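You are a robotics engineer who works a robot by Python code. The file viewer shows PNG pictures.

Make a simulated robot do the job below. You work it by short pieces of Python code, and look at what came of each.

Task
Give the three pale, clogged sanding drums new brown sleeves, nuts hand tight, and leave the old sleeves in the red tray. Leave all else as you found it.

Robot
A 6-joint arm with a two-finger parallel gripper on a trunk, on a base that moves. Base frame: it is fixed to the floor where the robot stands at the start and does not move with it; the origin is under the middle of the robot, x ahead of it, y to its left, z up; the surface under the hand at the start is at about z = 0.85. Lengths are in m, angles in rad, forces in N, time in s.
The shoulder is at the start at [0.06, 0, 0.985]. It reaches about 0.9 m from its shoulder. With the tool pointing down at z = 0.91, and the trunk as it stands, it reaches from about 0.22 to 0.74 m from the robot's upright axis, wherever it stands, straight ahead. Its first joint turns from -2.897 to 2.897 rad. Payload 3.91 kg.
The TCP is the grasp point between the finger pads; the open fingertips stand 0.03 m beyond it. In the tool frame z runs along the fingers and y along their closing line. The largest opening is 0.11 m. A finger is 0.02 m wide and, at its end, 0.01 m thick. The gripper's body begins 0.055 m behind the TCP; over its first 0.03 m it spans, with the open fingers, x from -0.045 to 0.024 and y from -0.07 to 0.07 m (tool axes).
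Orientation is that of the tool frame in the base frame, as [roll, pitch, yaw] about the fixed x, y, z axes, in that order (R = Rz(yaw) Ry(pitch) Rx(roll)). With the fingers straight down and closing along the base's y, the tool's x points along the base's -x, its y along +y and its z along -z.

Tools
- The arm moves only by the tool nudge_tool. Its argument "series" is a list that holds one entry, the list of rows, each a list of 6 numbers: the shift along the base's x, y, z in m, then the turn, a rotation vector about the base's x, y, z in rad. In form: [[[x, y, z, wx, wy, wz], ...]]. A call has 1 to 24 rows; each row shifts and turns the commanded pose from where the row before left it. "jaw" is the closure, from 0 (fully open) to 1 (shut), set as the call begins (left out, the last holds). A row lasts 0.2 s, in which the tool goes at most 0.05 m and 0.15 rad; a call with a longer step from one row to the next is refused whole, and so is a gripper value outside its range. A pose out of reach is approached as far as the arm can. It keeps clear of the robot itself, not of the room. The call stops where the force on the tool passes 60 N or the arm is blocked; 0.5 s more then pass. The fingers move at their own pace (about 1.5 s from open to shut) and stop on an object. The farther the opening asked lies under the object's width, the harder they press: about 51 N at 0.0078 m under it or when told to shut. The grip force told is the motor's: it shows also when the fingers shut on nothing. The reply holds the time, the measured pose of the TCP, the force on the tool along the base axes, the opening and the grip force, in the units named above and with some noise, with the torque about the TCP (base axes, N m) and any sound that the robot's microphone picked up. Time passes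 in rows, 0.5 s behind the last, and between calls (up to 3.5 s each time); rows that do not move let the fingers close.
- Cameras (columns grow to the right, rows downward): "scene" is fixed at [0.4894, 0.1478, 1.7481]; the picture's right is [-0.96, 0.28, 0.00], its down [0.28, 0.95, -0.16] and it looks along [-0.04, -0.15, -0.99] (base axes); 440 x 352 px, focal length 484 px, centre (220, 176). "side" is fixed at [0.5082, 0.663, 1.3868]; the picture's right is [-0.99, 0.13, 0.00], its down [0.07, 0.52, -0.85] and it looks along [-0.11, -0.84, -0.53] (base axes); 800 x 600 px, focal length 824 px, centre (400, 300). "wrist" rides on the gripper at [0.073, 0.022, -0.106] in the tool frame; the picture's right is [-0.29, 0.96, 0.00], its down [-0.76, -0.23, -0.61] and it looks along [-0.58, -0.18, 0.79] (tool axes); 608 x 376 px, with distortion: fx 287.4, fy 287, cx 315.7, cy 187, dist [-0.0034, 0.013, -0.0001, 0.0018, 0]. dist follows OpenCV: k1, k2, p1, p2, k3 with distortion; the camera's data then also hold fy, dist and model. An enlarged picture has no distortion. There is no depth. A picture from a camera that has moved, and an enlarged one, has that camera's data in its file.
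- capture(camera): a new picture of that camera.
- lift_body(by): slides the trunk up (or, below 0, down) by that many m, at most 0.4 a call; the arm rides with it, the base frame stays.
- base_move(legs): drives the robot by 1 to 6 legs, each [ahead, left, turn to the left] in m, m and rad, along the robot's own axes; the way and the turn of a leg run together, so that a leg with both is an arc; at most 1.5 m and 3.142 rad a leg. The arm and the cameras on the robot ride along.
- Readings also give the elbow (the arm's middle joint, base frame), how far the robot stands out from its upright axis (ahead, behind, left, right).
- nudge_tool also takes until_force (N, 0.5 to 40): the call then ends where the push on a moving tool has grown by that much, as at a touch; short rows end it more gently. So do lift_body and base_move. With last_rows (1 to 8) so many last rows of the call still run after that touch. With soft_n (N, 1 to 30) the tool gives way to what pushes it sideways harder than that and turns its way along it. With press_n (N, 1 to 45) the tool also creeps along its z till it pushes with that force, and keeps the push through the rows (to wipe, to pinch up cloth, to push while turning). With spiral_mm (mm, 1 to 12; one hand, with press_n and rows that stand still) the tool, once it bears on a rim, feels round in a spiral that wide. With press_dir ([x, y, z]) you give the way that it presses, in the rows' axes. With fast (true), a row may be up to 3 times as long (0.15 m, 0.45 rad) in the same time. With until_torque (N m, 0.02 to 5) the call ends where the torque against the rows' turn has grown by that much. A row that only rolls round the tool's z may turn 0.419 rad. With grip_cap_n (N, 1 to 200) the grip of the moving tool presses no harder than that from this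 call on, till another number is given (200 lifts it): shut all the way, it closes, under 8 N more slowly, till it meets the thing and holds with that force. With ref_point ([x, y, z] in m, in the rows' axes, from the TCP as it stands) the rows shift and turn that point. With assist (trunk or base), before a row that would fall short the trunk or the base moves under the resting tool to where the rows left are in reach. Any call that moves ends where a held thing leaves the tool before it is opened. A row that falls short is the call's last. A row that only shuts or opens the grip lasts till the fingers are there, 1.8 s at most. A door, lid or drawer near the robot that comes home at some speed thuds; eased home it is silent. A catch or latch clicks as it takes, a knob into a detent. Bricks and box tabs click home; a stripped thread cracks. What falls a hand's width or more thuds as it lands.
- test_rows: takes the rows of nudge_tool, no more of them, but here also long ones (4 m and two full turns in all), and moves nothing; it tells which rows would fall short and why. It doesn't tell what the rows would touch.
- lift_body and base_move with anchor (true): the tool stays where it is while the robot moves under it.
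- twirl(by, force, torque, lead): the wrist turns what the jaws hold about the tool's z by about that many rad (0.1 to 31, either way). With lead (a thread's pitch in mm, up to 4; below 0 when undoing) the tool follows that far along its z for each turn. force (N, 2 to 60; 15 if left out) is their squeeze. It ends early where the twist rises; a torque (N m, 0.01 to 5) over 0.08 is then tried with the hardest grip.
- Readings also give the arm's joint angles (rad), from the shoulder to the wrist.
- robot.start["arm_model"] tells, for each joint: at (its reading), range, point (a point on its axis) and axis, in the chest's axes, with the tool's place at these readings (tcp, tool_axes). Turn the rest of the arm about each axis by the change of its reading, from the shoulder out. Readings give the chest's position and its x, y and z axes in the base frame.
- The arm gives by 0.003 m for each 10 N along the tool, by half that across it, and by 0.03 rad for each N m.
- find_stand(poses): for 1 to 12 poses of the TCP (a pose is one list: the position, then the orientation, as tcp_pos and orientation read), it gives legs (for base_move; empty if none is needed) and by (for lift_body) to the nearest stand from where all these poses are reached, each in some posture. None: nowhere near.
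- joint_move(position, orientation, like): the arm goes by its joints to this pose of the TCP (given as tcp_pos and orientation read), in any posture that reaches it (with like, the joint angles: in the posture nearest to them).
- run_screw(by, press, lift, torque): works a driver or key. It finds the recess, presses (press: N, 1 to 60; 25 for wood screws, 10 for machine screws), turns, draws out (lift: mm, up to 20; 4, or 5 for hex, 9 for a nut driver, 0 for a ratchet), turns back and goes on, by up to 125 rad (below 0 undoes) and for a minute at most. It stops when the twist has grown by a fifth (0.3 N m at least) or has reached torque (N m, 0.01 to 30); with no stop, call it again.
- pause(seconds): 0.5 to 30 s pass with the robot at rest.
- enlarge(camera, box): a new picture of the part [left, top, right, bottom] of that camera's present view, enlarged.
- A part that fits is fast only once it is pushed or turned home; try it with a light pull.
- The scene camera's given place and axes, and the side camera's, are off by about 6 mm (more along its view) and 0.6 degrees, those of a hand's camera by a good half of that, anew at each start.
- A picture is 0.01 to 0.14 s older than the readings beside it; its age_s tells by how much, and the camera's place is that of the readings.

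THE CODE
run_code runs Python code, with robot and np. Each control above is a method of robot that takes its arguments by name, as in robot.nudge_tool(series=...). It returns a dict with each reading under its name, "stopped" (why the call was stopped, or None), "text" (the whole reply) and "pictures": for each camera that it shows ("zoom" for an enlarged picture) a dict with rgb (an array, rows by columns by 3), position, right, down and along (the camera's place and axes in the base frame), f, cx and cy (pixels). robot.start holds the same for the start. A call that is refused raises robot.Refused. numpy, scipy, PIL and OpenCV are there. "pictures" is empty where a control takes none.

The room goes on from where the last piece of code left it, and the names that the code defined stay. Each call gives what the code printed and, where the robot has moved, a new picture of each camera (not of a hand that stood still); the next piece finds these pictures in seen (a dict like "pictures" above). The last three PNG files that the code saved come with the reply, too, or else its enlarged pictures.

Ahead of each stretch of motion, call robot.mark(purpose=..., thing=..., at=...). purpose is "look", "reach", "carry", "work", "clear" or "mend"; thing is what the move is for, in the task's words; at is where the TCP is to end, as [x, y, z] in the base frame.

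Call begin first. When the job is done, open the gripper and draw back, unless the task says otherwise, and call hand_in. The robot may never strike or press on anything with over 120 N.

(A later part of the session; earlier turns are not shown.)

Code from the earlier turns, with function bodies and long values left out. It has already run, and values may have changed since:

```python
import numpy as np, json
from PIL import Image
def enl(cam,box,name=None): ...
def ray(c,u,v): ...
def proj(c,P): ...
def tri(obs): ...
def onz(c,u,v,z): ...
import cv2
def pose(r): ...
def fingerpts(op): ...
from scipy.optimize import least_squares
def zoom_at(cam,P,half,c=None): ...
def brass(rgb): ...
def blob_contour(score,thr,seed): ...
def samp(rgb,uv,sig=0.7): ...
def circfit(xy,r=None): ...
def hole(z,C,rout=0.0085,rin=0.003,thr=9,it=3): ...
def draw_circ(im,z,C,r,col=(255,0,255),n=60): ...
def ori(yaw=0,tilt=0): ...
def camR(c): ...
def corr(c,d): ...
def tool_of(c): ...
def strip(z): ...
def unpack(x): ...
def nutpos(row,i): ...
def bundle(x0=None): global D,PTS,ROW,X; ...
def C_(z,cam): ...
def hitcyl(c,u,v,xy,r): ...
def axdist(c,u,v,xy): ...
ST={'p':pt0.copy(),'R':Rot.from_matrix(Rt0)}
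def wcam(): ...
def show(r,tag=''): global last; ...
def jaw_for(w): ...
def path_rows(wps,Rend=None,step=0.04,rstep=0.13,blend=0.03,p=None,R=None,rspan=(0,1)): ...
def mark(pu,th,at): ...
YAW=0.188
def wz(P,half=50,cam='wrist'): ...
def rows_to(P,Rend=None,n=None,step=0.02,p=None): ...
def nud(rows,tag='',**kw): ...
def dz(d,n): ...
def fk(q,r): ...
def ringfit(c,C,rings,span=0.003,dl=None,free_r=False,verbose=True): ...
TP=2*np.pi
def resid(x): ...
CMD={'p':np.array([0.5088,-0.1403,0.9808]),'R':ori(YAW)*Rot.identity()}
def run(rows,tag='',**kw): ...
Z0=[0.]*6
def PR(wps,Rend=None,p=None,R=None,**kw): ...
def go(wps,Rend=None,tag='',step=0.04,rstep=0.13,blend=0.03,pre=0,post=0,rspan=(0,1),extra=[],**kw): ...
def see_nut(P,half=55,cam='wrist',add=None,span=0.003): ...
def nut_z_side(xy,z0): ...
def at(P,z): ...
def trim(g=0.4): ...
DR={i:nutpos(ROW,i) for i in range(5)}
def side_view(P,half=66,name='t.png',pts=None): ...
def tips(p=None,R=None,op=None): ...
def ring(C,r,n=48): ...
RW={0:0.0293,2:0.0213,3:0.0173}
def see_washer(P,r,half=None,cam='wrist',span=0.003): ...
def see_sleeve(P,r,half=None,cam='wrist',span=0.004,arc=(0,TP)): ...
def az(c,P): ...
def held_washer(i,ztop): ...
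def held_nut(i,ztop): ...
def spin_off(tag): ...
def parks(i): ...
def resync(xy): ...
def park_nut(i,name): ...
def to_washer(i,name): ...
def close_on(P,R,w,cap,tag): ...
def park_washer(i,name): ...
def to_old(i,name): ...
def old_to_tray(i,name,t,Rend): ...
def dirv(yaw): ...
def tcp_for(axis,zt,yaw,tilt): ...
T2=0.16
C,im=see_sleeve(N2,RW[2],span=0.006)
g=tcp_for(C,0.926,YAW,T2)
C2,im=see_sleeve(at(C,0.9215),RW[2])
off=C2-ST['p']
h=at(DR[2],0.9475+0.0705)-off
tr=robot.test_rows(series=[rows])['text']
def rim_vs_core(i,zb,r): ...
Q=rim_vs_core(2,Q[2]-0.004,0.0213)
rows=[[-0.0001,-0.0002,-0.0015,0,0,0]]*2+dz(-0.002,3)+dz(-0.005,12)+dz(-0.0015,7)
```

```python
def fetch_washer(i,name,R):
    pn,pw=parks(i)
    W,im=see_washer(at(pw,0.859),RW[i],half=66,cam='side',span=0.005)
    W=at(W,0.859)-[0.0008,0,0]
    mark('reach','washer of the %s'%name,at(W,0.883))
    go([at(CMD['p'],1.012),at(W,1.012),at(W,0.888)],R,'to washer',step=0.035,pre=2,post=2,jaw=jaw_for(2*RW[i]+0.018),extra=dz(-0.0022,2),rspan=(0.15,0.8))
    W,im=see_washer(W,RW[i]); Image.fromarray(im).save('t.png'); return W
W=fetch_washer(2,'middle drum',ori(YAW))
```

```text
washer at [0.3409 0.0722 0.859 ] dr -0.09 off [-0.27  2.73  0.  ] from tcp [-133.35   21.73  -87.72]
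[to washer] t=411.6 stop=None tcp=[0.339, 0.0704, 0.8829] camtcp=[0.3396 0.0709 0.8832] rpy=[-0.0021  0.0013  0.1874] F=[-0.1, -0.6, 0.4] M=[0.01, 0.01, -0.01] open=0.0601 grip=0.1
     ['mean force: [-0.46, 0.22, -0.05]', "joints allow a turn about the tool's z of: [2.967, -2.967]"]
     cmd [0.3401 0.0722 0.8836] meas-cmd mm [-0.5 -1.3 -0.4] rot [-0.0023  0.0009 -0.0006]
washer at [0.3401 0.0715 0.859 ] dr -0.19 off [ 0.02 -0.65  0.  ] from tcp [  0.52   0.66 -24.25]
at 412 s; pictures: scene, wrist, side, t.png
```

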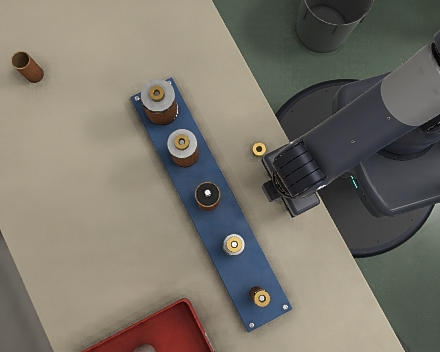

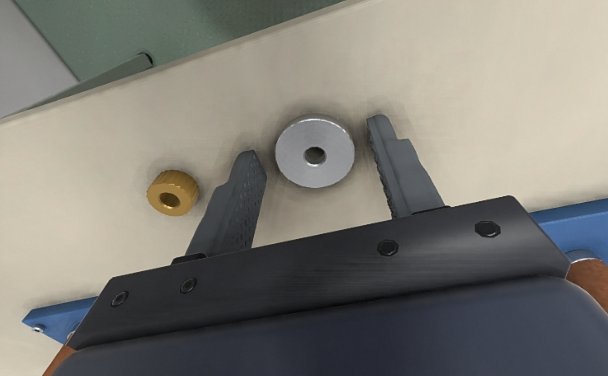

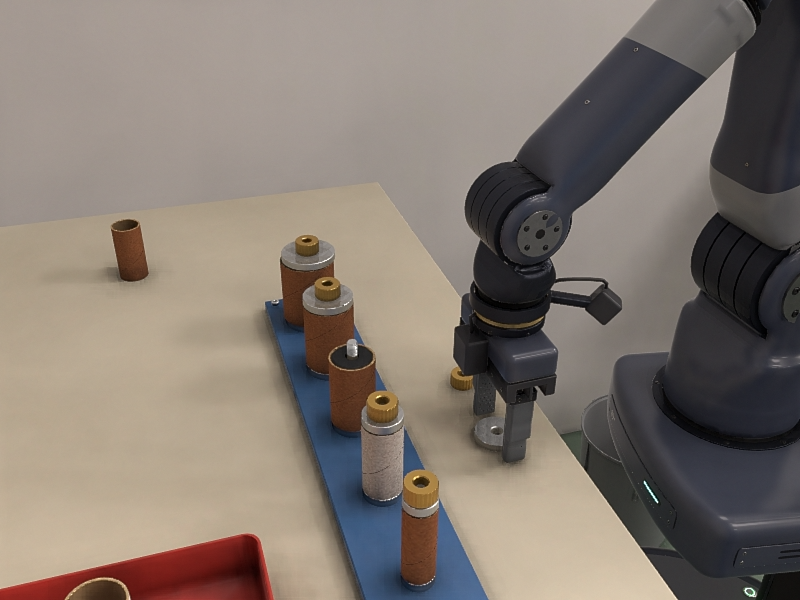

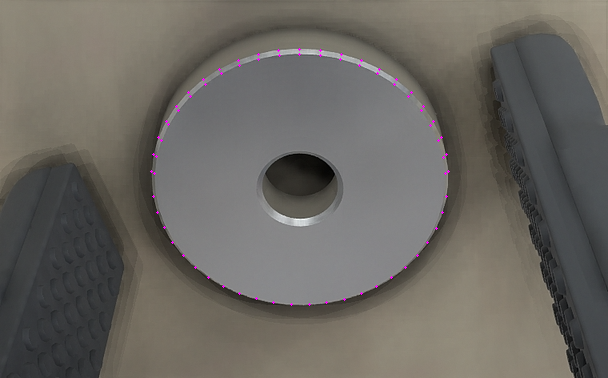

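```python
def fix_pose(ids):
    "shift of the hand's true place against its reading, from neighbouring nuts in the wrist view"
    ob=[]
    for j in ids:
        P=nutpos(ROW,j); z,c=wz(P,55); a=az(c,P)
        C,dr,im=ringfit(c,P,[(0.00615,0,0,TP),(0.00615,0,0.03,TP+.03),(0.00515,-0.001,a-1.4,a+1.4)],0.004)
        ob.append((c,P,proj(c,C)[0]))
    f=lambda d:np.r_[np.concatenate([(proj(c,P-d)[0]-uv)/c['f']/0.001 for c,P,uv in ob]),d/0.001]
    s=least_squares(f,np.zeros(3),x_scale=1e-3); print('pose fix mm',(s.x*1000).round(2),s.fun[:-3].round(1)); return s.x
def washer_over(i,name,W,R):
    trim(0.4)
    close_on(at(W,0.8833),R,2*RW[i],20,'grip washer')
    mark('carry','washer of the %s'%name,at(DR[i],0.9755))
    go([at(W,1.015),at(DR[i],1.015),at(DR[i],0.9965)],R,'washer over stud',step=0.03,blend=0.02,post=3)
    d=fix_pose([i-1,i+1])
    C,im=see_washer(at(DR[i],ST['p'][2]-0.0243),RW[i]); e=C+d-nutpos(ROW,i); print('washer off mm',(e[:2]*1000).round(2),'top',C[2]+d[2])
    Image.fromarray(im).save('t2.png')
    side_view(at(DR[i],0.96),pts=ring(C+d-[0,0,0.008],RW[i])); return e
e=washer_over(2,'middle drum',W,ori(YAW))
```

```text
[grip washer] t=413.0 stop=None tcp=[0.3396, 0.0714, 0.8816] camtcp=[0.3395 0.0719 0.8834] rpy=[ 0.0019 -0.0001  0.1872] F=[0.6, 0.0, 1.2] M=[-0.02, 0.02, 0.01] open=0.042 grip=18.7
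     ['mean force: [0.02, 0.25, 0.26]', "joints allow a turn about the tool's z of: [2.967, -2.967]"]
     cmd [0.3401 0.0715 0.8833] meas-cmd mm [-0.6  0.4  0.1] rot [ 0.0019  0.0003 -0.0008]
[washer over stud] t=415.9 stop=None tcp=[0.4735, 0.0497, 0.9945] camtcp=[0.475  0.0493 0.9935] rpy=[0.0027 0.0005 0.1877] F=[0.1, -0.1, -0.1] M=[0.02, 0.03, 0.01] open=0.042 grip=18.5
     ['mean force: [0.36, -0.03, -0.54]', "joints allow a turn about the tool's z of: [2.967, -2.793]"]
     cmd [0.4753 0.0492 0.9965] meas-cmd mm [-0.3  0.1 -3. ] rot [ 0.0026  0.001  -0.0003]
pose fix mm [-1.38 -1.23  1.48] [-0.2  0.9 -0.1 -0.8]
washer at [0.4753 0.0496 0.9692] dr -0.2 off [-0.02  0.36  0.  ] from tcp [  0.31   0.26 -24.3 ]
washer off mm [-1.09 -0.88] top 0.9706872296174335
at 416 s; pictures: scene, wrist, side, t2.png, t.png
```

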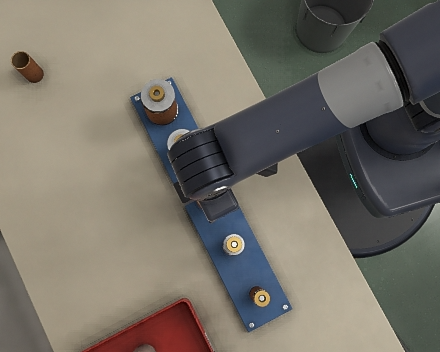

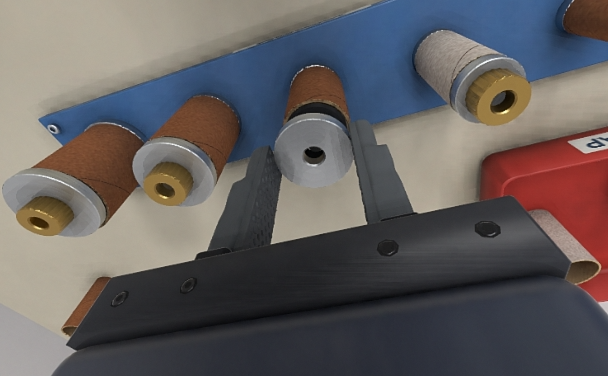

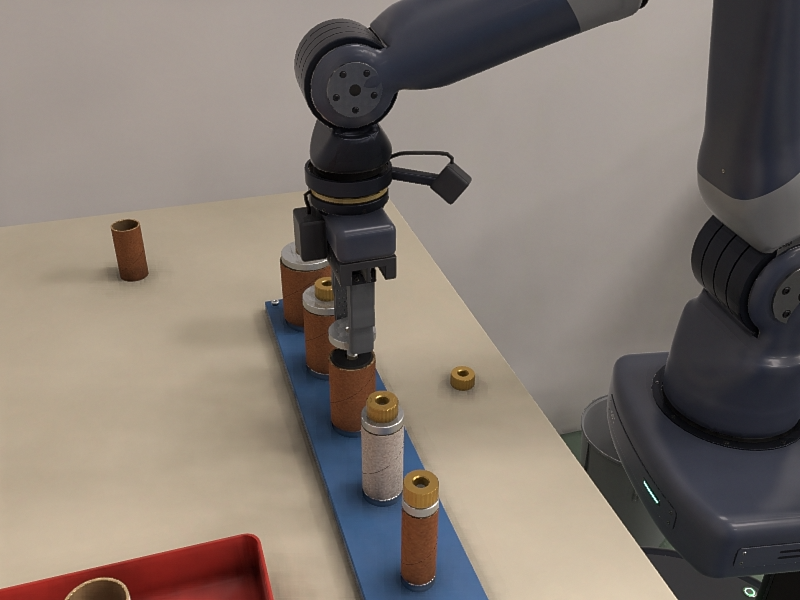

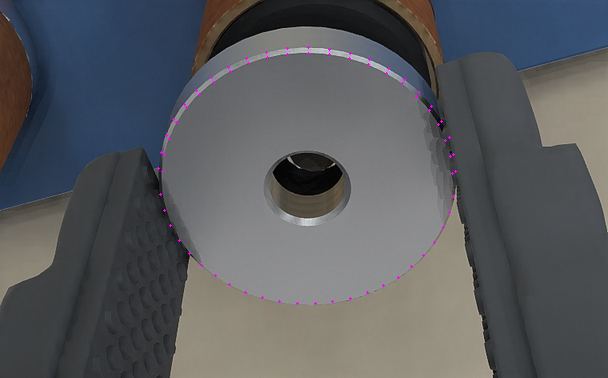

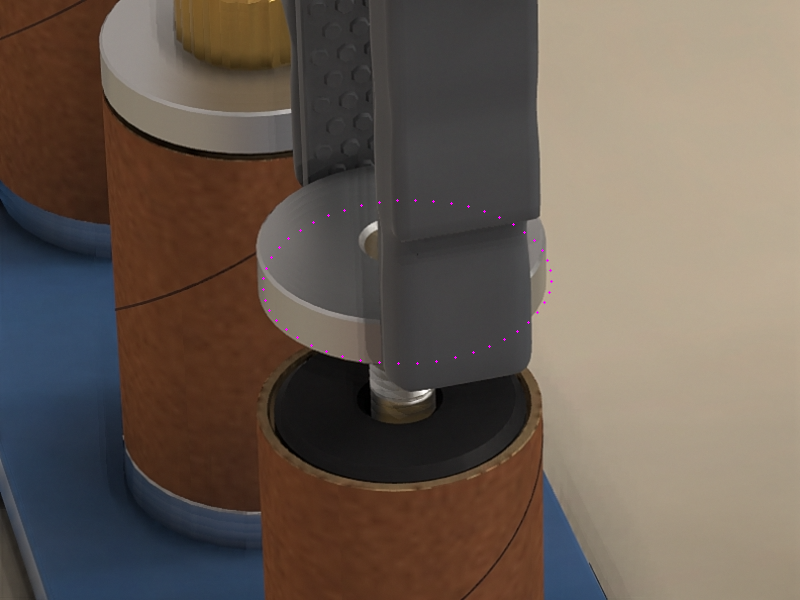

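```python
def washer_on(i,e):
    rows=[[-e[0]/2,-e[1]/2,-0.001,0,0,0]]*2+dz(-0.0012,4)+dz(-0.0025,4)+dz(-0.001,8)
    run(rows,'washer on',until_force=3)
    side_view(at(DR[i],0.95),name='t3.png')
    assert ST['p'][2]<0.978
def fetch_nut(i,name,R):
    pn,pw=parks(i)
    Nn,im=see_nut(at(pn,0.8642),half=66,cam='side',span=0.005); Nn=at(Nn,0.8642)-[0.0008,0.0005,0]
    mark('reach','nut of the %s'%name,at(Nn,0.883))
    go([at(CMD['p'],1.012),at(Nn,1.012),at(Nn,0.888)],R,'to nut',step=0.035,pre=2,post=2,jaw=jaw_for(2*RW[i]+0.01),extra=dz(-0.0024,2))
    Nn,im=see_nut(Nn); Image.fromarray(im).save('t2.png'); side_view(at(DR[i],0.95)); return Nn
washer_on(2,[-0.0003,-0.0006])
Nn=fetch_nut(2,'middle drum',ori(YAW))
```

```text
[washer on] t=419.7 stop=stopped in row 16: the force on the tool changed by as much as was asked; the commanded pose now lies on the row's line, as far along as the tool got tcp=[0.475, 0.0507, 0.9741] camtcp=[0.4751 0.051  0.9756] rpy=[-0.0005  0.0021  0.1855] F=[0.3, -0.9, 0.3] M=[-0.01, 0.03, -0.03] open=0.042 grip=17.7
     ["joints allow a turn about the tool's z of: [2.967, -2.793]", "stopped in row 16: the force on the tool changed by as much as was asked; the commanded pose now lies on the row's line, as far along as the tool got"]
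     cmd [0.4756 0.0498 0.9756] meas-cmd mm [-0.5  1.2  0. ] rot [-0.0008  0.002  -0.0025]
nut at [ 0.3578 -0.0145  0.8642] off [ 0.77 -0.46  0.  ] from tcp [-117.33  -65.48 -111.36]
[to nut] t=423.2 stop=None tcp=[0.3563, -0.0142, 0.8818] camtcp=[ 0.3564 -0.0141  0.8841] rpy=[-0.0018  0.0017  0.1885] F=[-1.0, -0.1, -0.3] M=[-0.02, 0.0, 0.01] open=0.0531 grip=0.1
     ['mean force: [0.11, -0.08, -0.06]', "joints allow a turn about the tool's z of: [3.142, -2.793]"]
     cmd [ 0.357  -0.015   0.8832] meas-cmd mm [-0.6  0.9  0.9] rot [-0.0021  0.0013  0.0005]
nut at [ 0.3582 -0.0143  0.8642] off [1.19 0.69 0.  ] from tcp [  1.77  -0.19 -19.92]
at 423 s; pictures: scene, wrist, side, t3.png, t2.png, t.png
```

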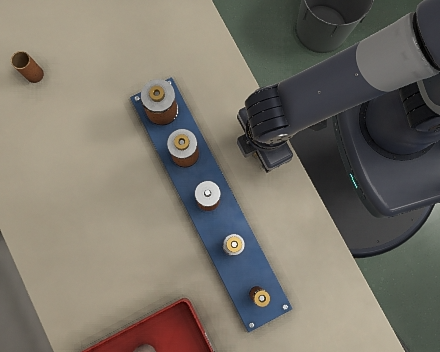

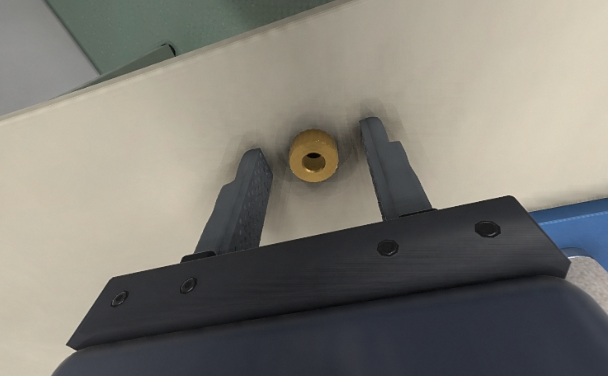

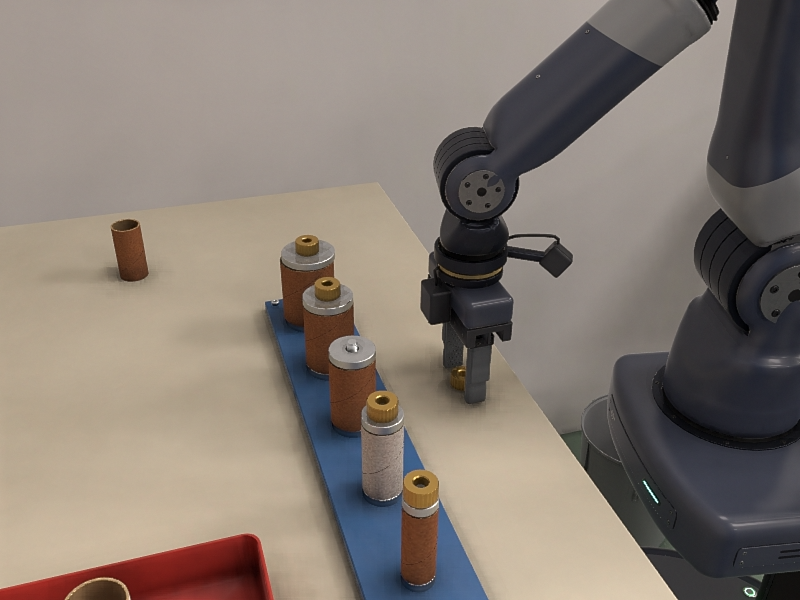

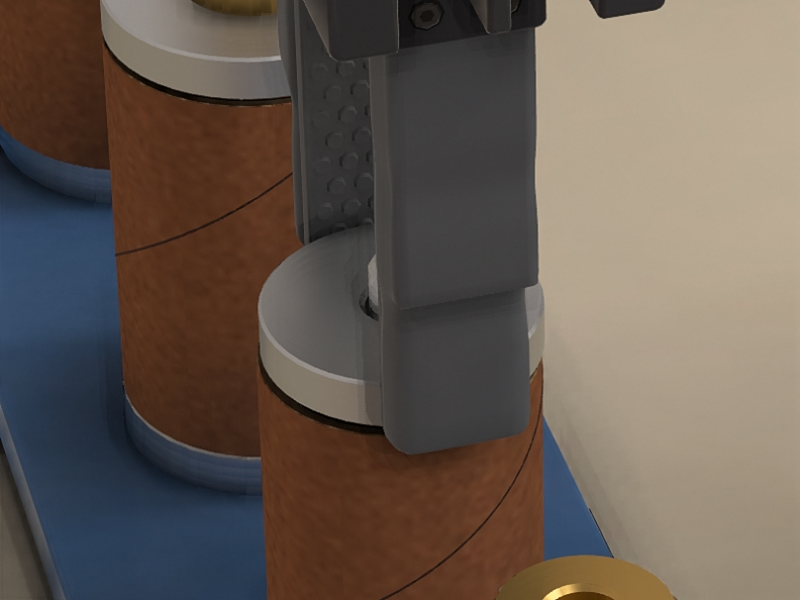

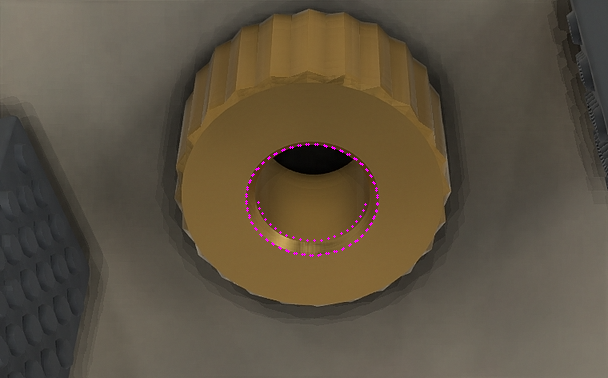

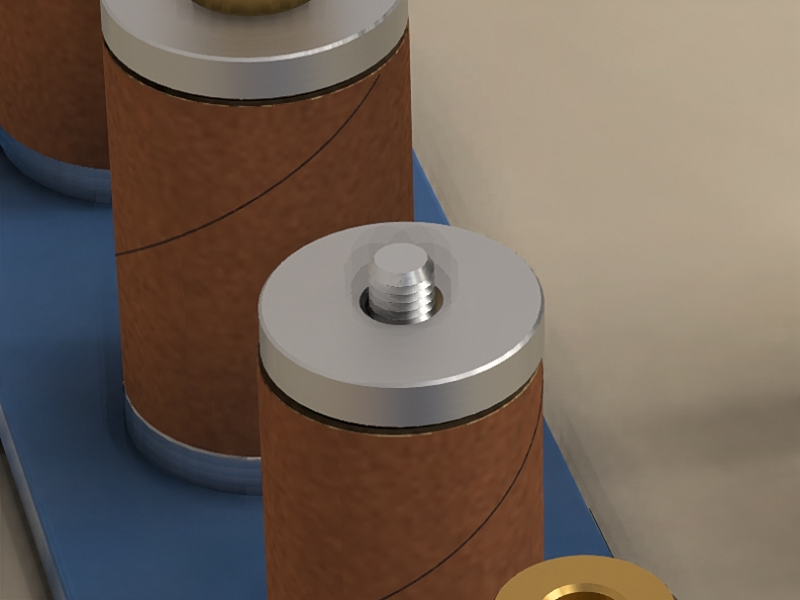

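```python
def nut_over(i,name,target,R):
    close_on(target,R,0.025,20,'grip nut')
    pn=CMD['p'].copy(); C,im=see_nut(at(pn,0.8642)); below=ST['p'][2]-0.8642
    mark('carry','nut of the %s'%name,at(DR[i],0.988))
    go([at(pn,1.015),at(DR[i],1.015),at(DR[i],0.9955)],R,'nut over stud',step=0.03,blend=0.02,post=3)
    d=fix_pose([i-1,i+1])
    C,im=see_nut(at(DR[i],ST['p'][2]-0.0187)); e=C+d-nutpos(ROW,i); print('nut off mm',(e[:2]*1000).round(2),'top',C[2]+d[2])
    Image.fromarray(im).save('t2.png')
    side_view(at(DR[i],0.96),pts=ring(C+d-[0,0,0.013],0.013)); return e
e=nut_over(2,'middle drum',CMD['p']+[0.001,0,-0.0003],ori(YAW))
```

```text
[grip nut] t=425.4 stop=None tcp=[0.3573, -0.0149, 0.8819] camtcp=[ 0.3578 -0.0131  0.8832] rpy=[0.0046 0.0009 0.1885] F=[0.3, 0.1, 1.9] M=[0.01, 0.0, 0.02] open=0.0245 grip=19.8
     ['mean force: [-0.06, 0.04, 0.34]', "joints allow a turn about the tool's z of: [3.142, -2.793]"]
     cmd [ 0.358  -0.015   0.8829] meas-cmd mm [-0.2  2.   0.3] rot [0.0044 0.0017 0.0005]
nut at [ 0.3573 -0.0132  0.8642] off [-0.69  1.83  0.  ] from tcp [ -0.46  -0.13 -19.04]
[nut over stud] t=428.2 stop=None tcp=[0.4755, 0.0494, 0.9948] camtcp=[0.4761 0.0493 0.9957] rpy=[-0.0012 -0.0031  0.1877] F=[0.3, 0.7, -0.3] M=[-0.02, 0.02, 0.01] open=0.0245 grip=19.7
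     ['mean force: [-0.17, -0.21, -0.57]', "joints allow a turn about the tool's z of: [2.967, -2.793]"]
     cmd [0.4753 0.0492 0.9955] meas-cmd mm [0.8 0.1 0.2] rot [-0.0006 -0.0033 -0.0003]
pose fix mm [-1.45 -0.12  0.29] [ 0.   0.7 -0.1 -0.7]
nut at [0.4755 0.0491 0.977 ] off [ 0.17 -0.1   0.  ] from tcp [ -0.65  -0.17 -18.7 ]
nut off mm [-0.97 -0.23] top 0.9772438732967806
at 428 s; pictures: scene, wrist, side, t2.png, t.png
```

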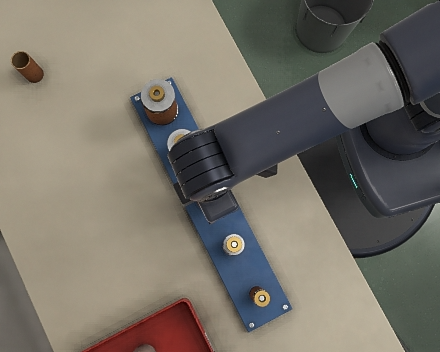

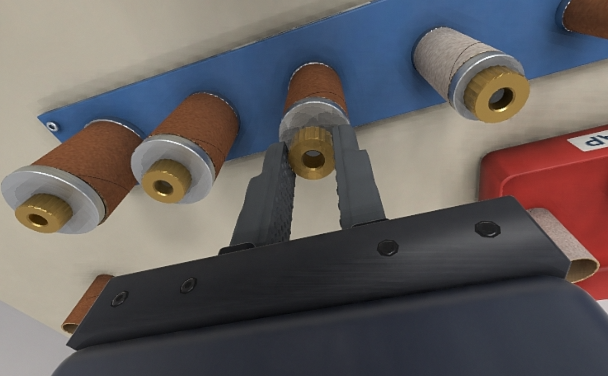

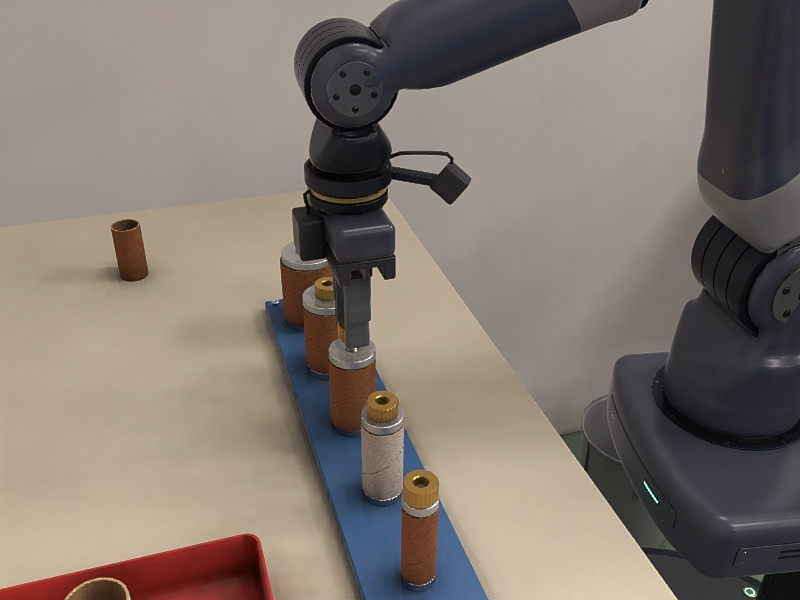

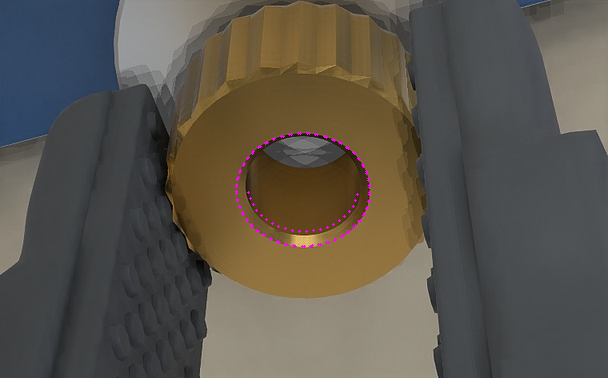

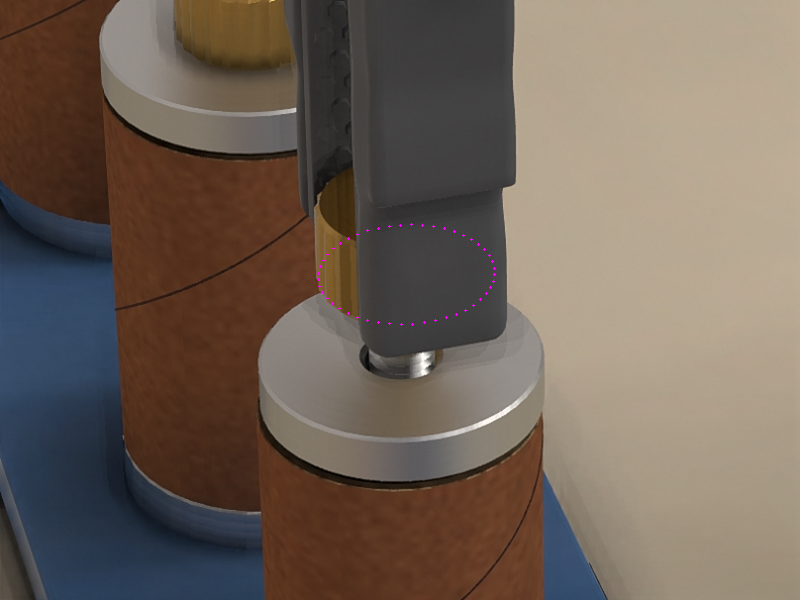

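```python
def nut_on(i,e):
    rows=[[-e[0]/2,-e[1]/2,-0.001,0,0,0]]*2+dz(-0.0008,12)
    run(rows,'nut on',until_force=3)
    d=fix_pose([i-1,i+1])
    C,im=see_nut(at(DR[i],ST['p'][2]-0.0187)); e=C+d-nutpos(ROW,i); print('nut off mm',(e[:2]*1000).round(2),'top',C[2]+d[2])
    Image.fromarray(im).save('t2.png')
    side_view(at(DR[i],0.96),pts=ring(at(DR[i],0.9566),0.013))
nut_on(2,[-0.0003,-0.0002])
```

```text
[nut on] t=431.0 stop=stopped in row 11: the force on the tool changed by as much as was asked; the commanded pose now lies on the row's line, as far along as the tool got tcp=[0.4749, 0.0492, 0.9875] camtcp=[0.4748 0.0496 0.9897] rpy=[-0.0007 -0.0017  0.1882] F=[-0.9, 0.5, 0.7] M=[0.04, 0.04, -0.02] open=0.0245 grip=19.8
     ["joints allow a turn about the tool's z of: [2.967, -2.793]", "stopped in row 11: the force on the tool changed by as much as was asked; the commanded pose now lies on the row's line, as far along as the tool got"]
     cmd [0.4756 0.0494 0.9897] meas-cmd mm [-0.8  0.2  0. ] rot [-0.0003 -0.0018  0.0002]
pose fix mm [-1.03 -0.52 -0.87] [ 0.   0.1 -0.1 -0.3]
nut at [0.4755 0.0498 0.971 ] off [0.21 0.6  0.  ] from tcp [  0.74   0.17 -18.7 ]
nut off mm [-0.51  0.06] top 0.9701617078133427
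at 431 s; pictures: scene, wrist, side, t2.png, t.png
```

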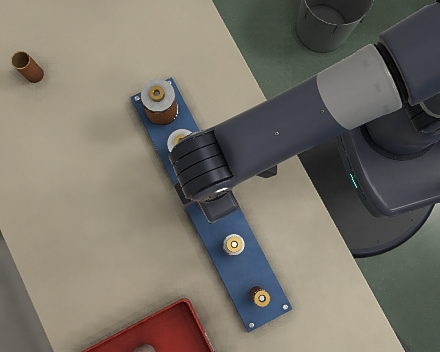

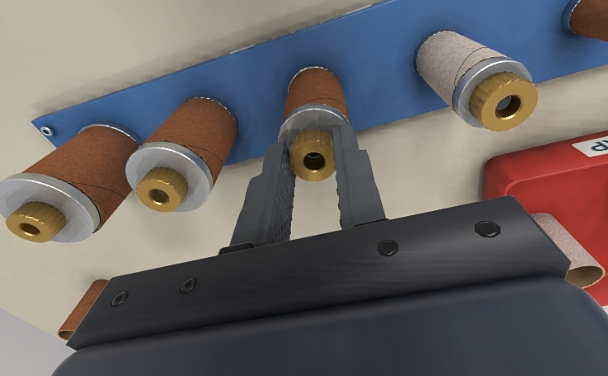

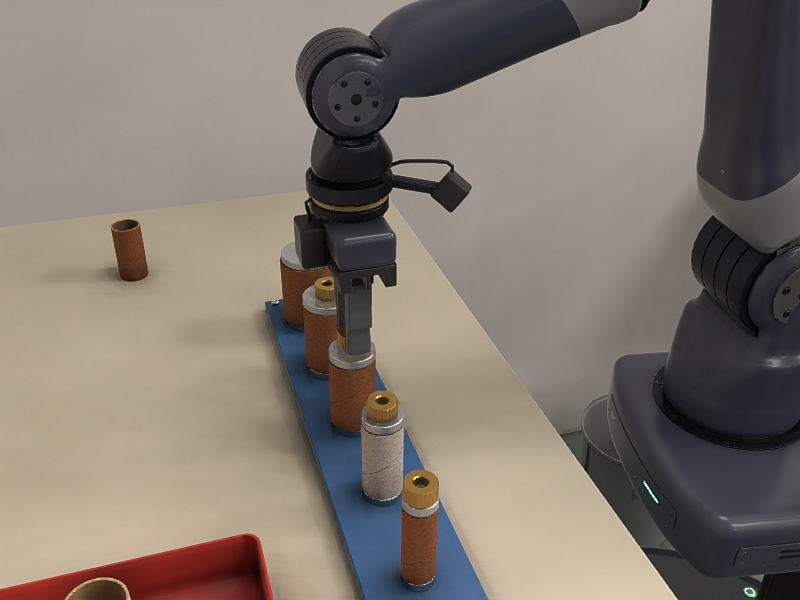

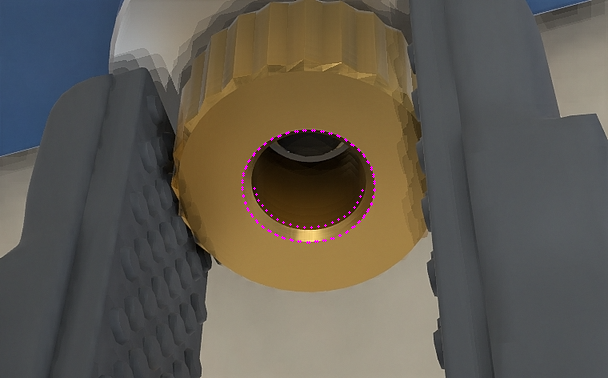

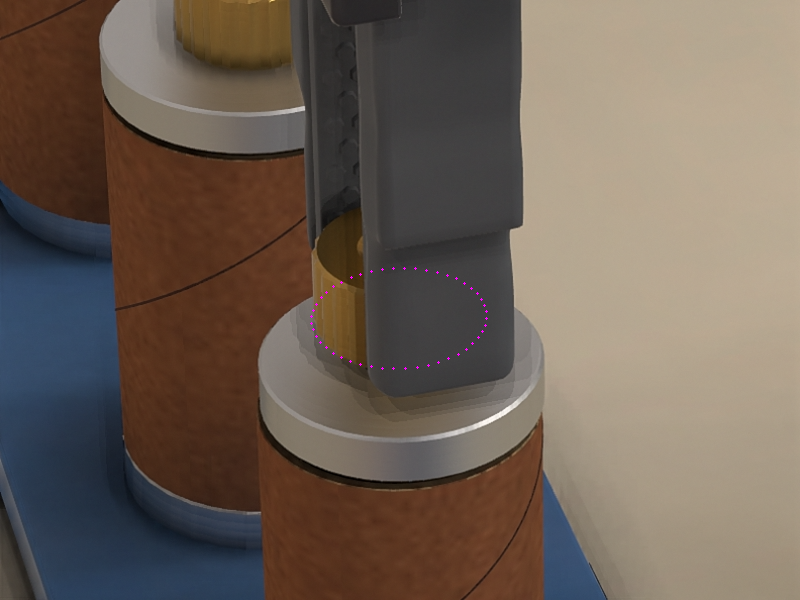

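```python
def screw_on(i,name):
    mark('work','nut of the %s'%name,at(DR[i],0.983))
    rows=[[0,0,-0.0004,0,0,-0.08]]*2+[[0,0,-0.15*0.0015/TP,0,0,-0.149]]*10
    run(rows,'start thread',until_torque=0.25); assert not last['stopped']
    for k in range(2):
        r=show(robot.twirl(by=25 if k==0 else 10,force=20,torque=0.08,lead=1.5),'twirl on')
        if r['stopped']: break
    print(r['joint angles'])
    C,im=see_nut(at(DR[i],0.9643)); Image.fromarray(im).save('t2.png')
    Q,im=nut_z_side(nutpos(ROW,i),0.9645); Image.fromarray(im).save('t.png')
screw_on(2,'middle drum')
```

```text
[start thread] t=433.8 stop=None tcp=[0.4734, 0.0507, 0.9876] camtcp=[0.4753 0.0507 0.9883] rpy=[ 0.0019  0.0009 -1.4605] F=[2.4, 4.0, 3.5] M=[0.0, 0.05, 0.06] open=0.0245 grip=19.3
     ["joints allow a turn about the tool's z of: [1.396, -4.538]"]
     cmd [0.4756 0.0494 0.9886] meas-cmd mm [-0.3  1.3 -0.3] rot [ 0.0011 -0.0018  0.0015]
[twirl on] t=500.8 stop=None tcp=[0.4752, 0.0512, 0.9829] camtcp=[0.4759 0.0504 0.9821] rpy=[ 0.0021 -0.0052 -2.5177] F=[0.8, 1.0, -0.1] M=[-0.01, -0.03, 0.01] open=0.0384 grip=0.1
     ['mean force: [0.2, 0.05, -0.24]', 'fingers rolled: 19.897', 'strokes: 7']
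[twirl on] t=519.9 stop=the twist at the wrist rose to the torque asked for tcp=[0.4741, 0.0495, 0.9829] camtcp=[0.476  0.0503 0.9833] rpy=[-0.0007 -0.0024  0.2475] F=[-0.5, -0.2, -0.1] M=[-0.01, 0.04, -0.01] open=0.0384 grip=0.1
     ['mean force: [-0.21, 0.17, 0.21]', 'fingers rolled: 0.367', 'strokes: 2', 'stopped: the twist at the wrist rose to the torque asked for']
[-0.12, 0.394, 0.0, 1.527, -0.002, 1.22, -0.126]
nut at [0.4756 0.0501 0.9643] off [0.34 0.93 0.  ] from tcp [ -0.33  -0.2  -18.99]
nut top [0.4751 0.0492 0.9643]
at 520 s; pictures: scene, wrist, side, t2.png, t.png
```

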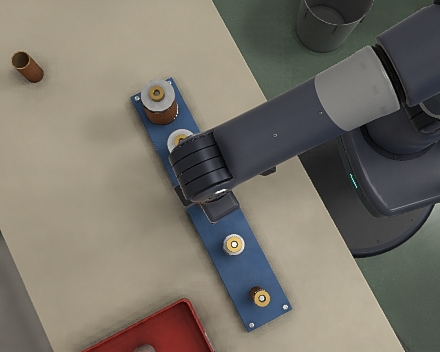

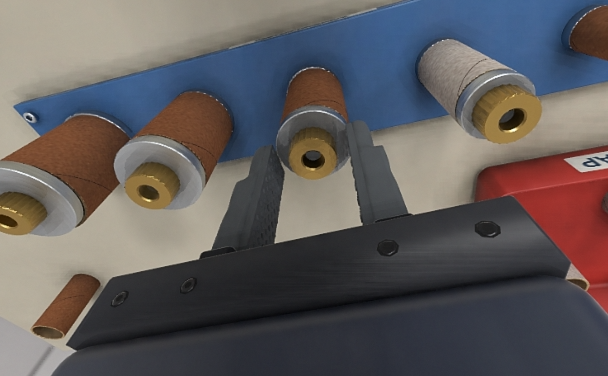

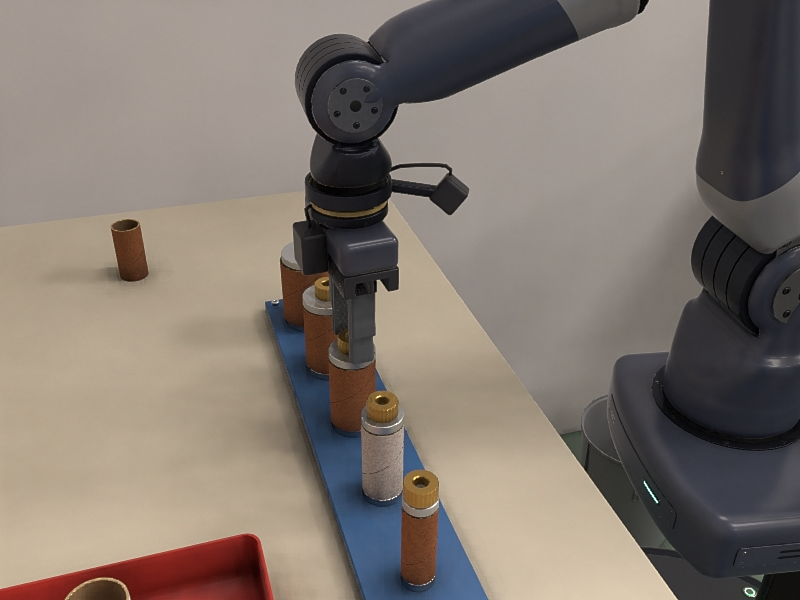

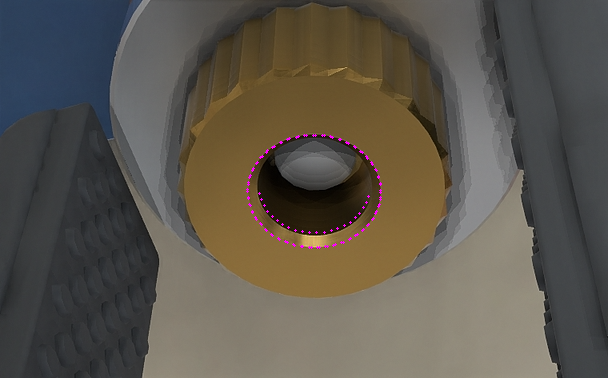

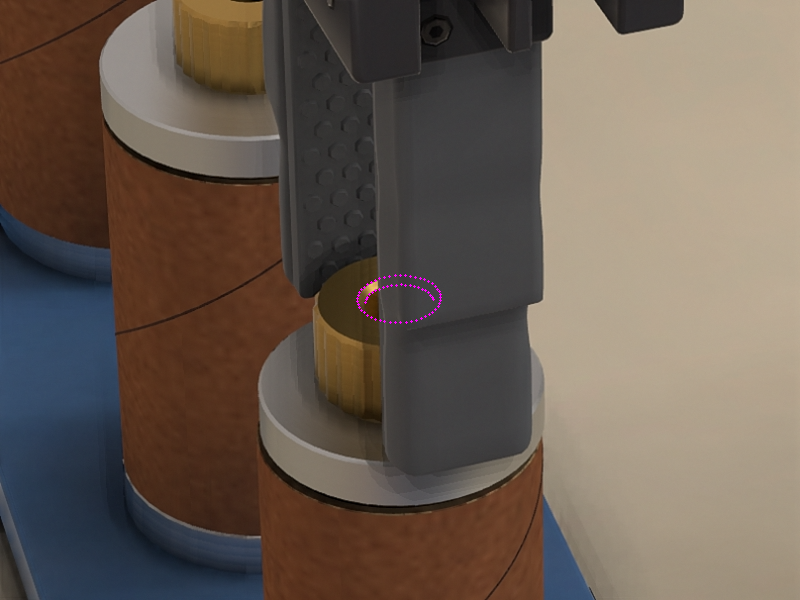

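```python
def snug(i):
    resync(DR[i])
    run([Z0]*4,'firm grip',jaw=1.0,grip_cap_n=50)
    assert last['grasp_force']>40
    run([[0,0,-0.00001,0,0,-0.04]]*11,'snug',until_torque=0.6)
snug(2)
```

```text
[firm grip] t=521.3 stop=None tcp=[0.4767, 0.0507, 0.9835] camtcp=[0.4763 0.0502 0.9828] rpy=[-0.0002 -0.0015  0.2475] F=[0.0, 0.7, 0.0] M=[0.02, 0.01, 0.0] open=0.0244 grip=51.0
     ['mean force: [-0.1, 0.71, -0.03]', "joints allow a turn about the tool's z of: [3.142, -2.793]"]
     cmd [0.4753 0.0492 0.9831] meas-cmd mm [ 1.   1.  -0.3] rot [ 0.0002 -0.0002  0.    ]
[snug] t=525.4 stop=None tcp=[0.4767, 0.0508, 0.9835] camtcp=[0.4761 0.0501 0.9843] rpy=[-0.0019  0.0003 -0.1738] F=[-1.3, -2.0, -0.2] M=[0.01, -0.01, 0.49] open=0.0245 grip=50.9
     ["joints allow a turn about the tool's z of: [2.618, -3.316]"]
     cmd [0.4753 0.0492 0.983 ] meas-cmd mm [0.8 0.9 1.3] rot [-0.0012  0.0018  0.0187]
at 525 s; pictures: scene, wrist, side
```

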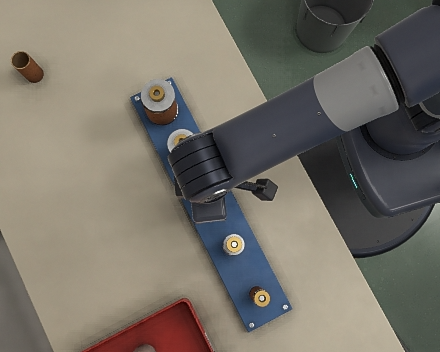

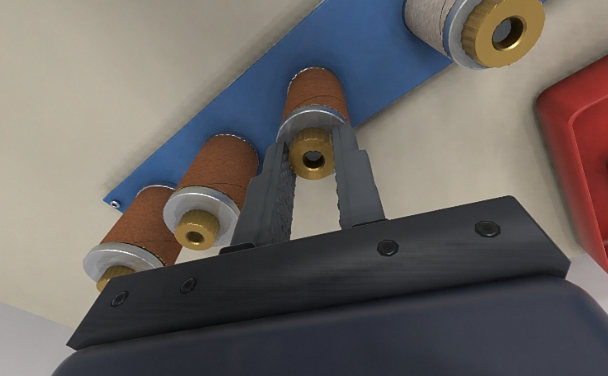

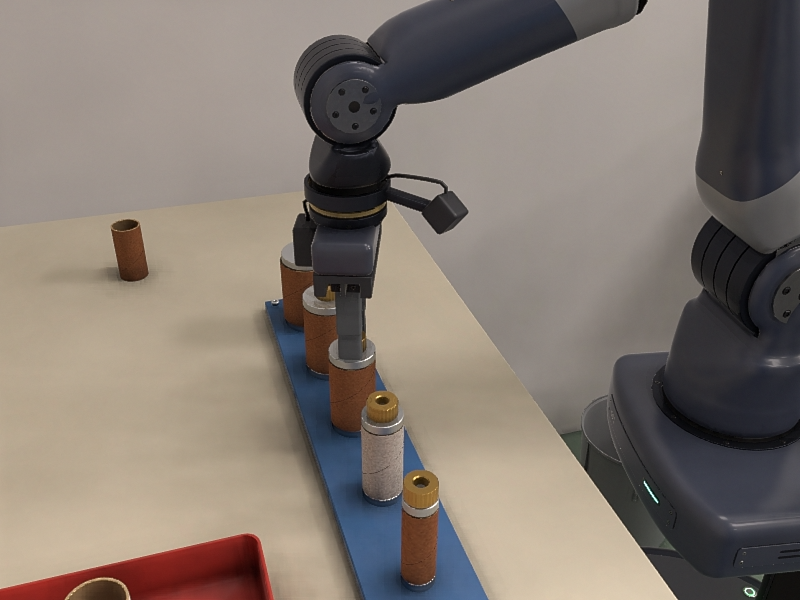

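```python
i=3; DR[3]=np.array([0.4574,0.1435,0.9641])
mark('reach','nut of the small pale drum',at(DR[i],0.983))
CMD['p']=CMD['p']+[0.0006,0.0006,0.0003]
go([at(DR[2],1.015),at(DR[i],1.015),at(DR[i],0.987)],ori(-0.19),'to nut4',step=0.03,blend=0.02,pre=2,post=2,jaw=jaw_for(0.042),extra=dz(-0.002,2))
C,im=see_nut(DR[i]); Image.fromarray(im).save('t.png')
d=fix_pose([2,4]); print('true hand',ST['p']+d,'nut',C+d)
```

```text
[to nut4] t=528.3 stop=None tcp=[0.4571, 0.1429, 0.9831] camtcp=[0.4577 0.1448 0.9843] rpy=[ 0.0021  0.0001 -0.1912] F=[0.2, -0.5, -0.6] M=[0.01, -0.02, -0.04] open=0.0423 grip=0.0
     ['mean force: [-0.24, 0.44, 0.33]', "joints allow a turn about the tool's z of: [2.443, -3.491]"]
     cmd [0.4574 0.1435 0.983 ] meas-cmd mm [0.3 1.3 1.3] rot [ 0.0021 -0.0003 -0.0012]
nut at [0.458  0.1452 0.9641] off [0.61 1.75 0.  ] from tcp [  0.33   0.43 -20.25]
pose fix mm [-0.61 -2.08 -0.25] [-0.5 -0.4  0.1  0.3]
true hand [0.4571 0.1427 0.9841] nut [0.4574 0.1432 0.9639]
at 528 s; pictures: scene, wrist, side, t.png
```

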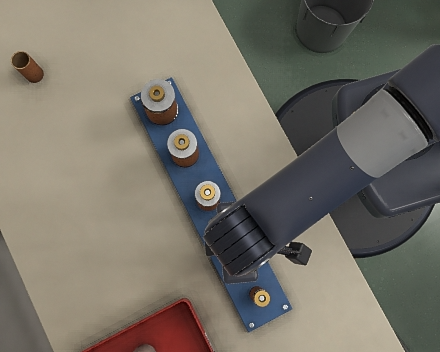

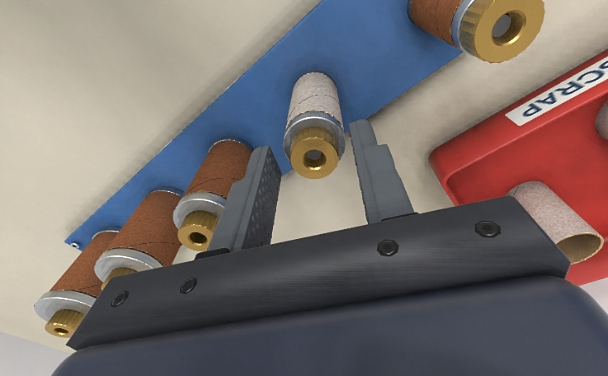

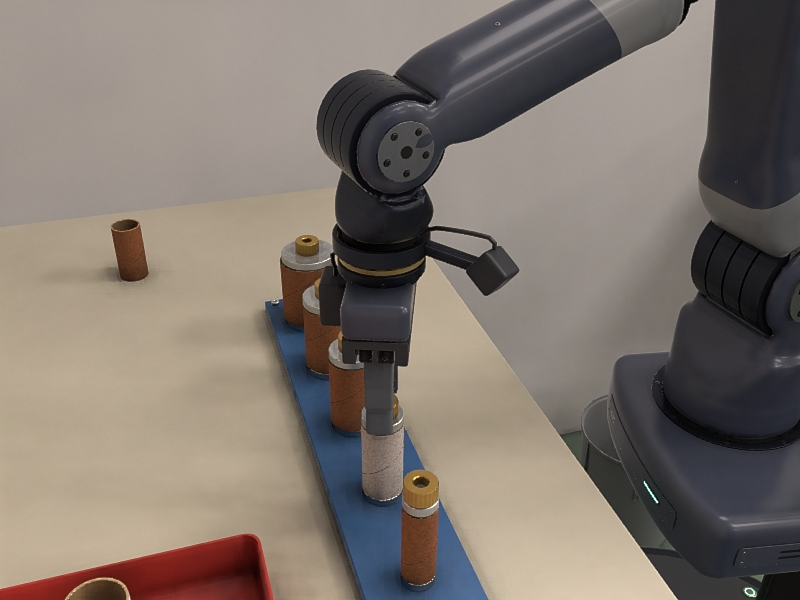

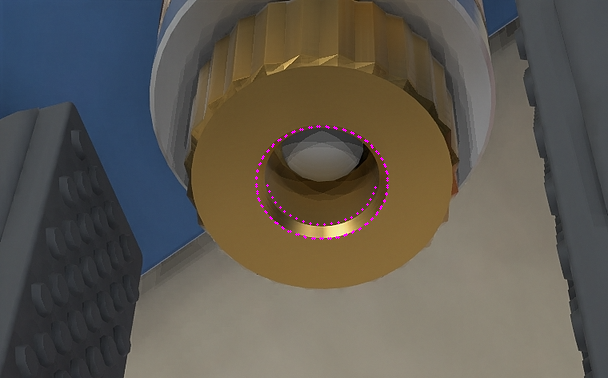

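```python
CMD['p']=np.array([0.4572,0.1430,0.9838])
close_on(at(DR[3],0.9829),ori(-0.19),0.025,30,'grip nut4')
mark('work','nut of the small pale drum',at(DR[3],0.992))
r=spin_off('twirl off 4')
C,im=see_nut(at(DR[3],ST['p'][2]-0.0187)); Image.fromarray(im).save('t2.png'); side_view(at(DR[3],0.96))
```

```text
[grip nut4] t=529.8 stop=None tcp=[0.4579, 0.1447, 0.9823] camtcp=[0.4595 0.1446 0.9829] rpy=[-0.0022  0.0016 -0.1901] F=[-1.6, 0.2, -0.3] M=[-0.04, 0.0, 0.03] open=0.0248 grip=28.1
     ['mean force: [-0.39, 0.3, -0.1]', "joints allow a turn about the tool's z of: [2.443, -3.491]"]
     cmd [0.4574 0.1435 0.9829] meas-cmd mm [2.1 1.1 0. ] rot [-0.0019  0.0019 -0.0001]
[twirl off 4] t=602.0 stop=None tcp=[0.4563, 0.1453, 0.9866] camtcp=[0.4557 0.1435 0.9868] rpy=[ 0.0081 -0.0019  2.9442] F=[0.5, -0.1, 0.0] M=[0.0, -0.02, 0.02] open=0.0388 grip=0.0
     ['mean force: [-0.31, 0.16, -0.44]', 'fingers rolled: -18.85', 'strokes: 7']
[twirl off 4] t=631.0 stop=it has come off its thread and is still held tcp=[0.4576, 0.1437, 0.9916] camtcp=[0.4584 0.1434 0.993 ] rpy=[ 0.0089 -0.0011  2.9453] F=[0.1, -0.7, -0.8] M=[-0.03, 0.0, 0.01] open=0.0246 grip=18.2
     ['fingers rolled: -6.283', 'strokes: 3', 'stopped: it has come off its thread and is still held']
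nut at [0.4585 0.1434 0.9743] off [ 1.12 -0.1   0.  ] from tcp [  0.09  -0.04 -18.7 ]
at 631 s; pictures: scene, wrist, side, t2.png, t.png
```

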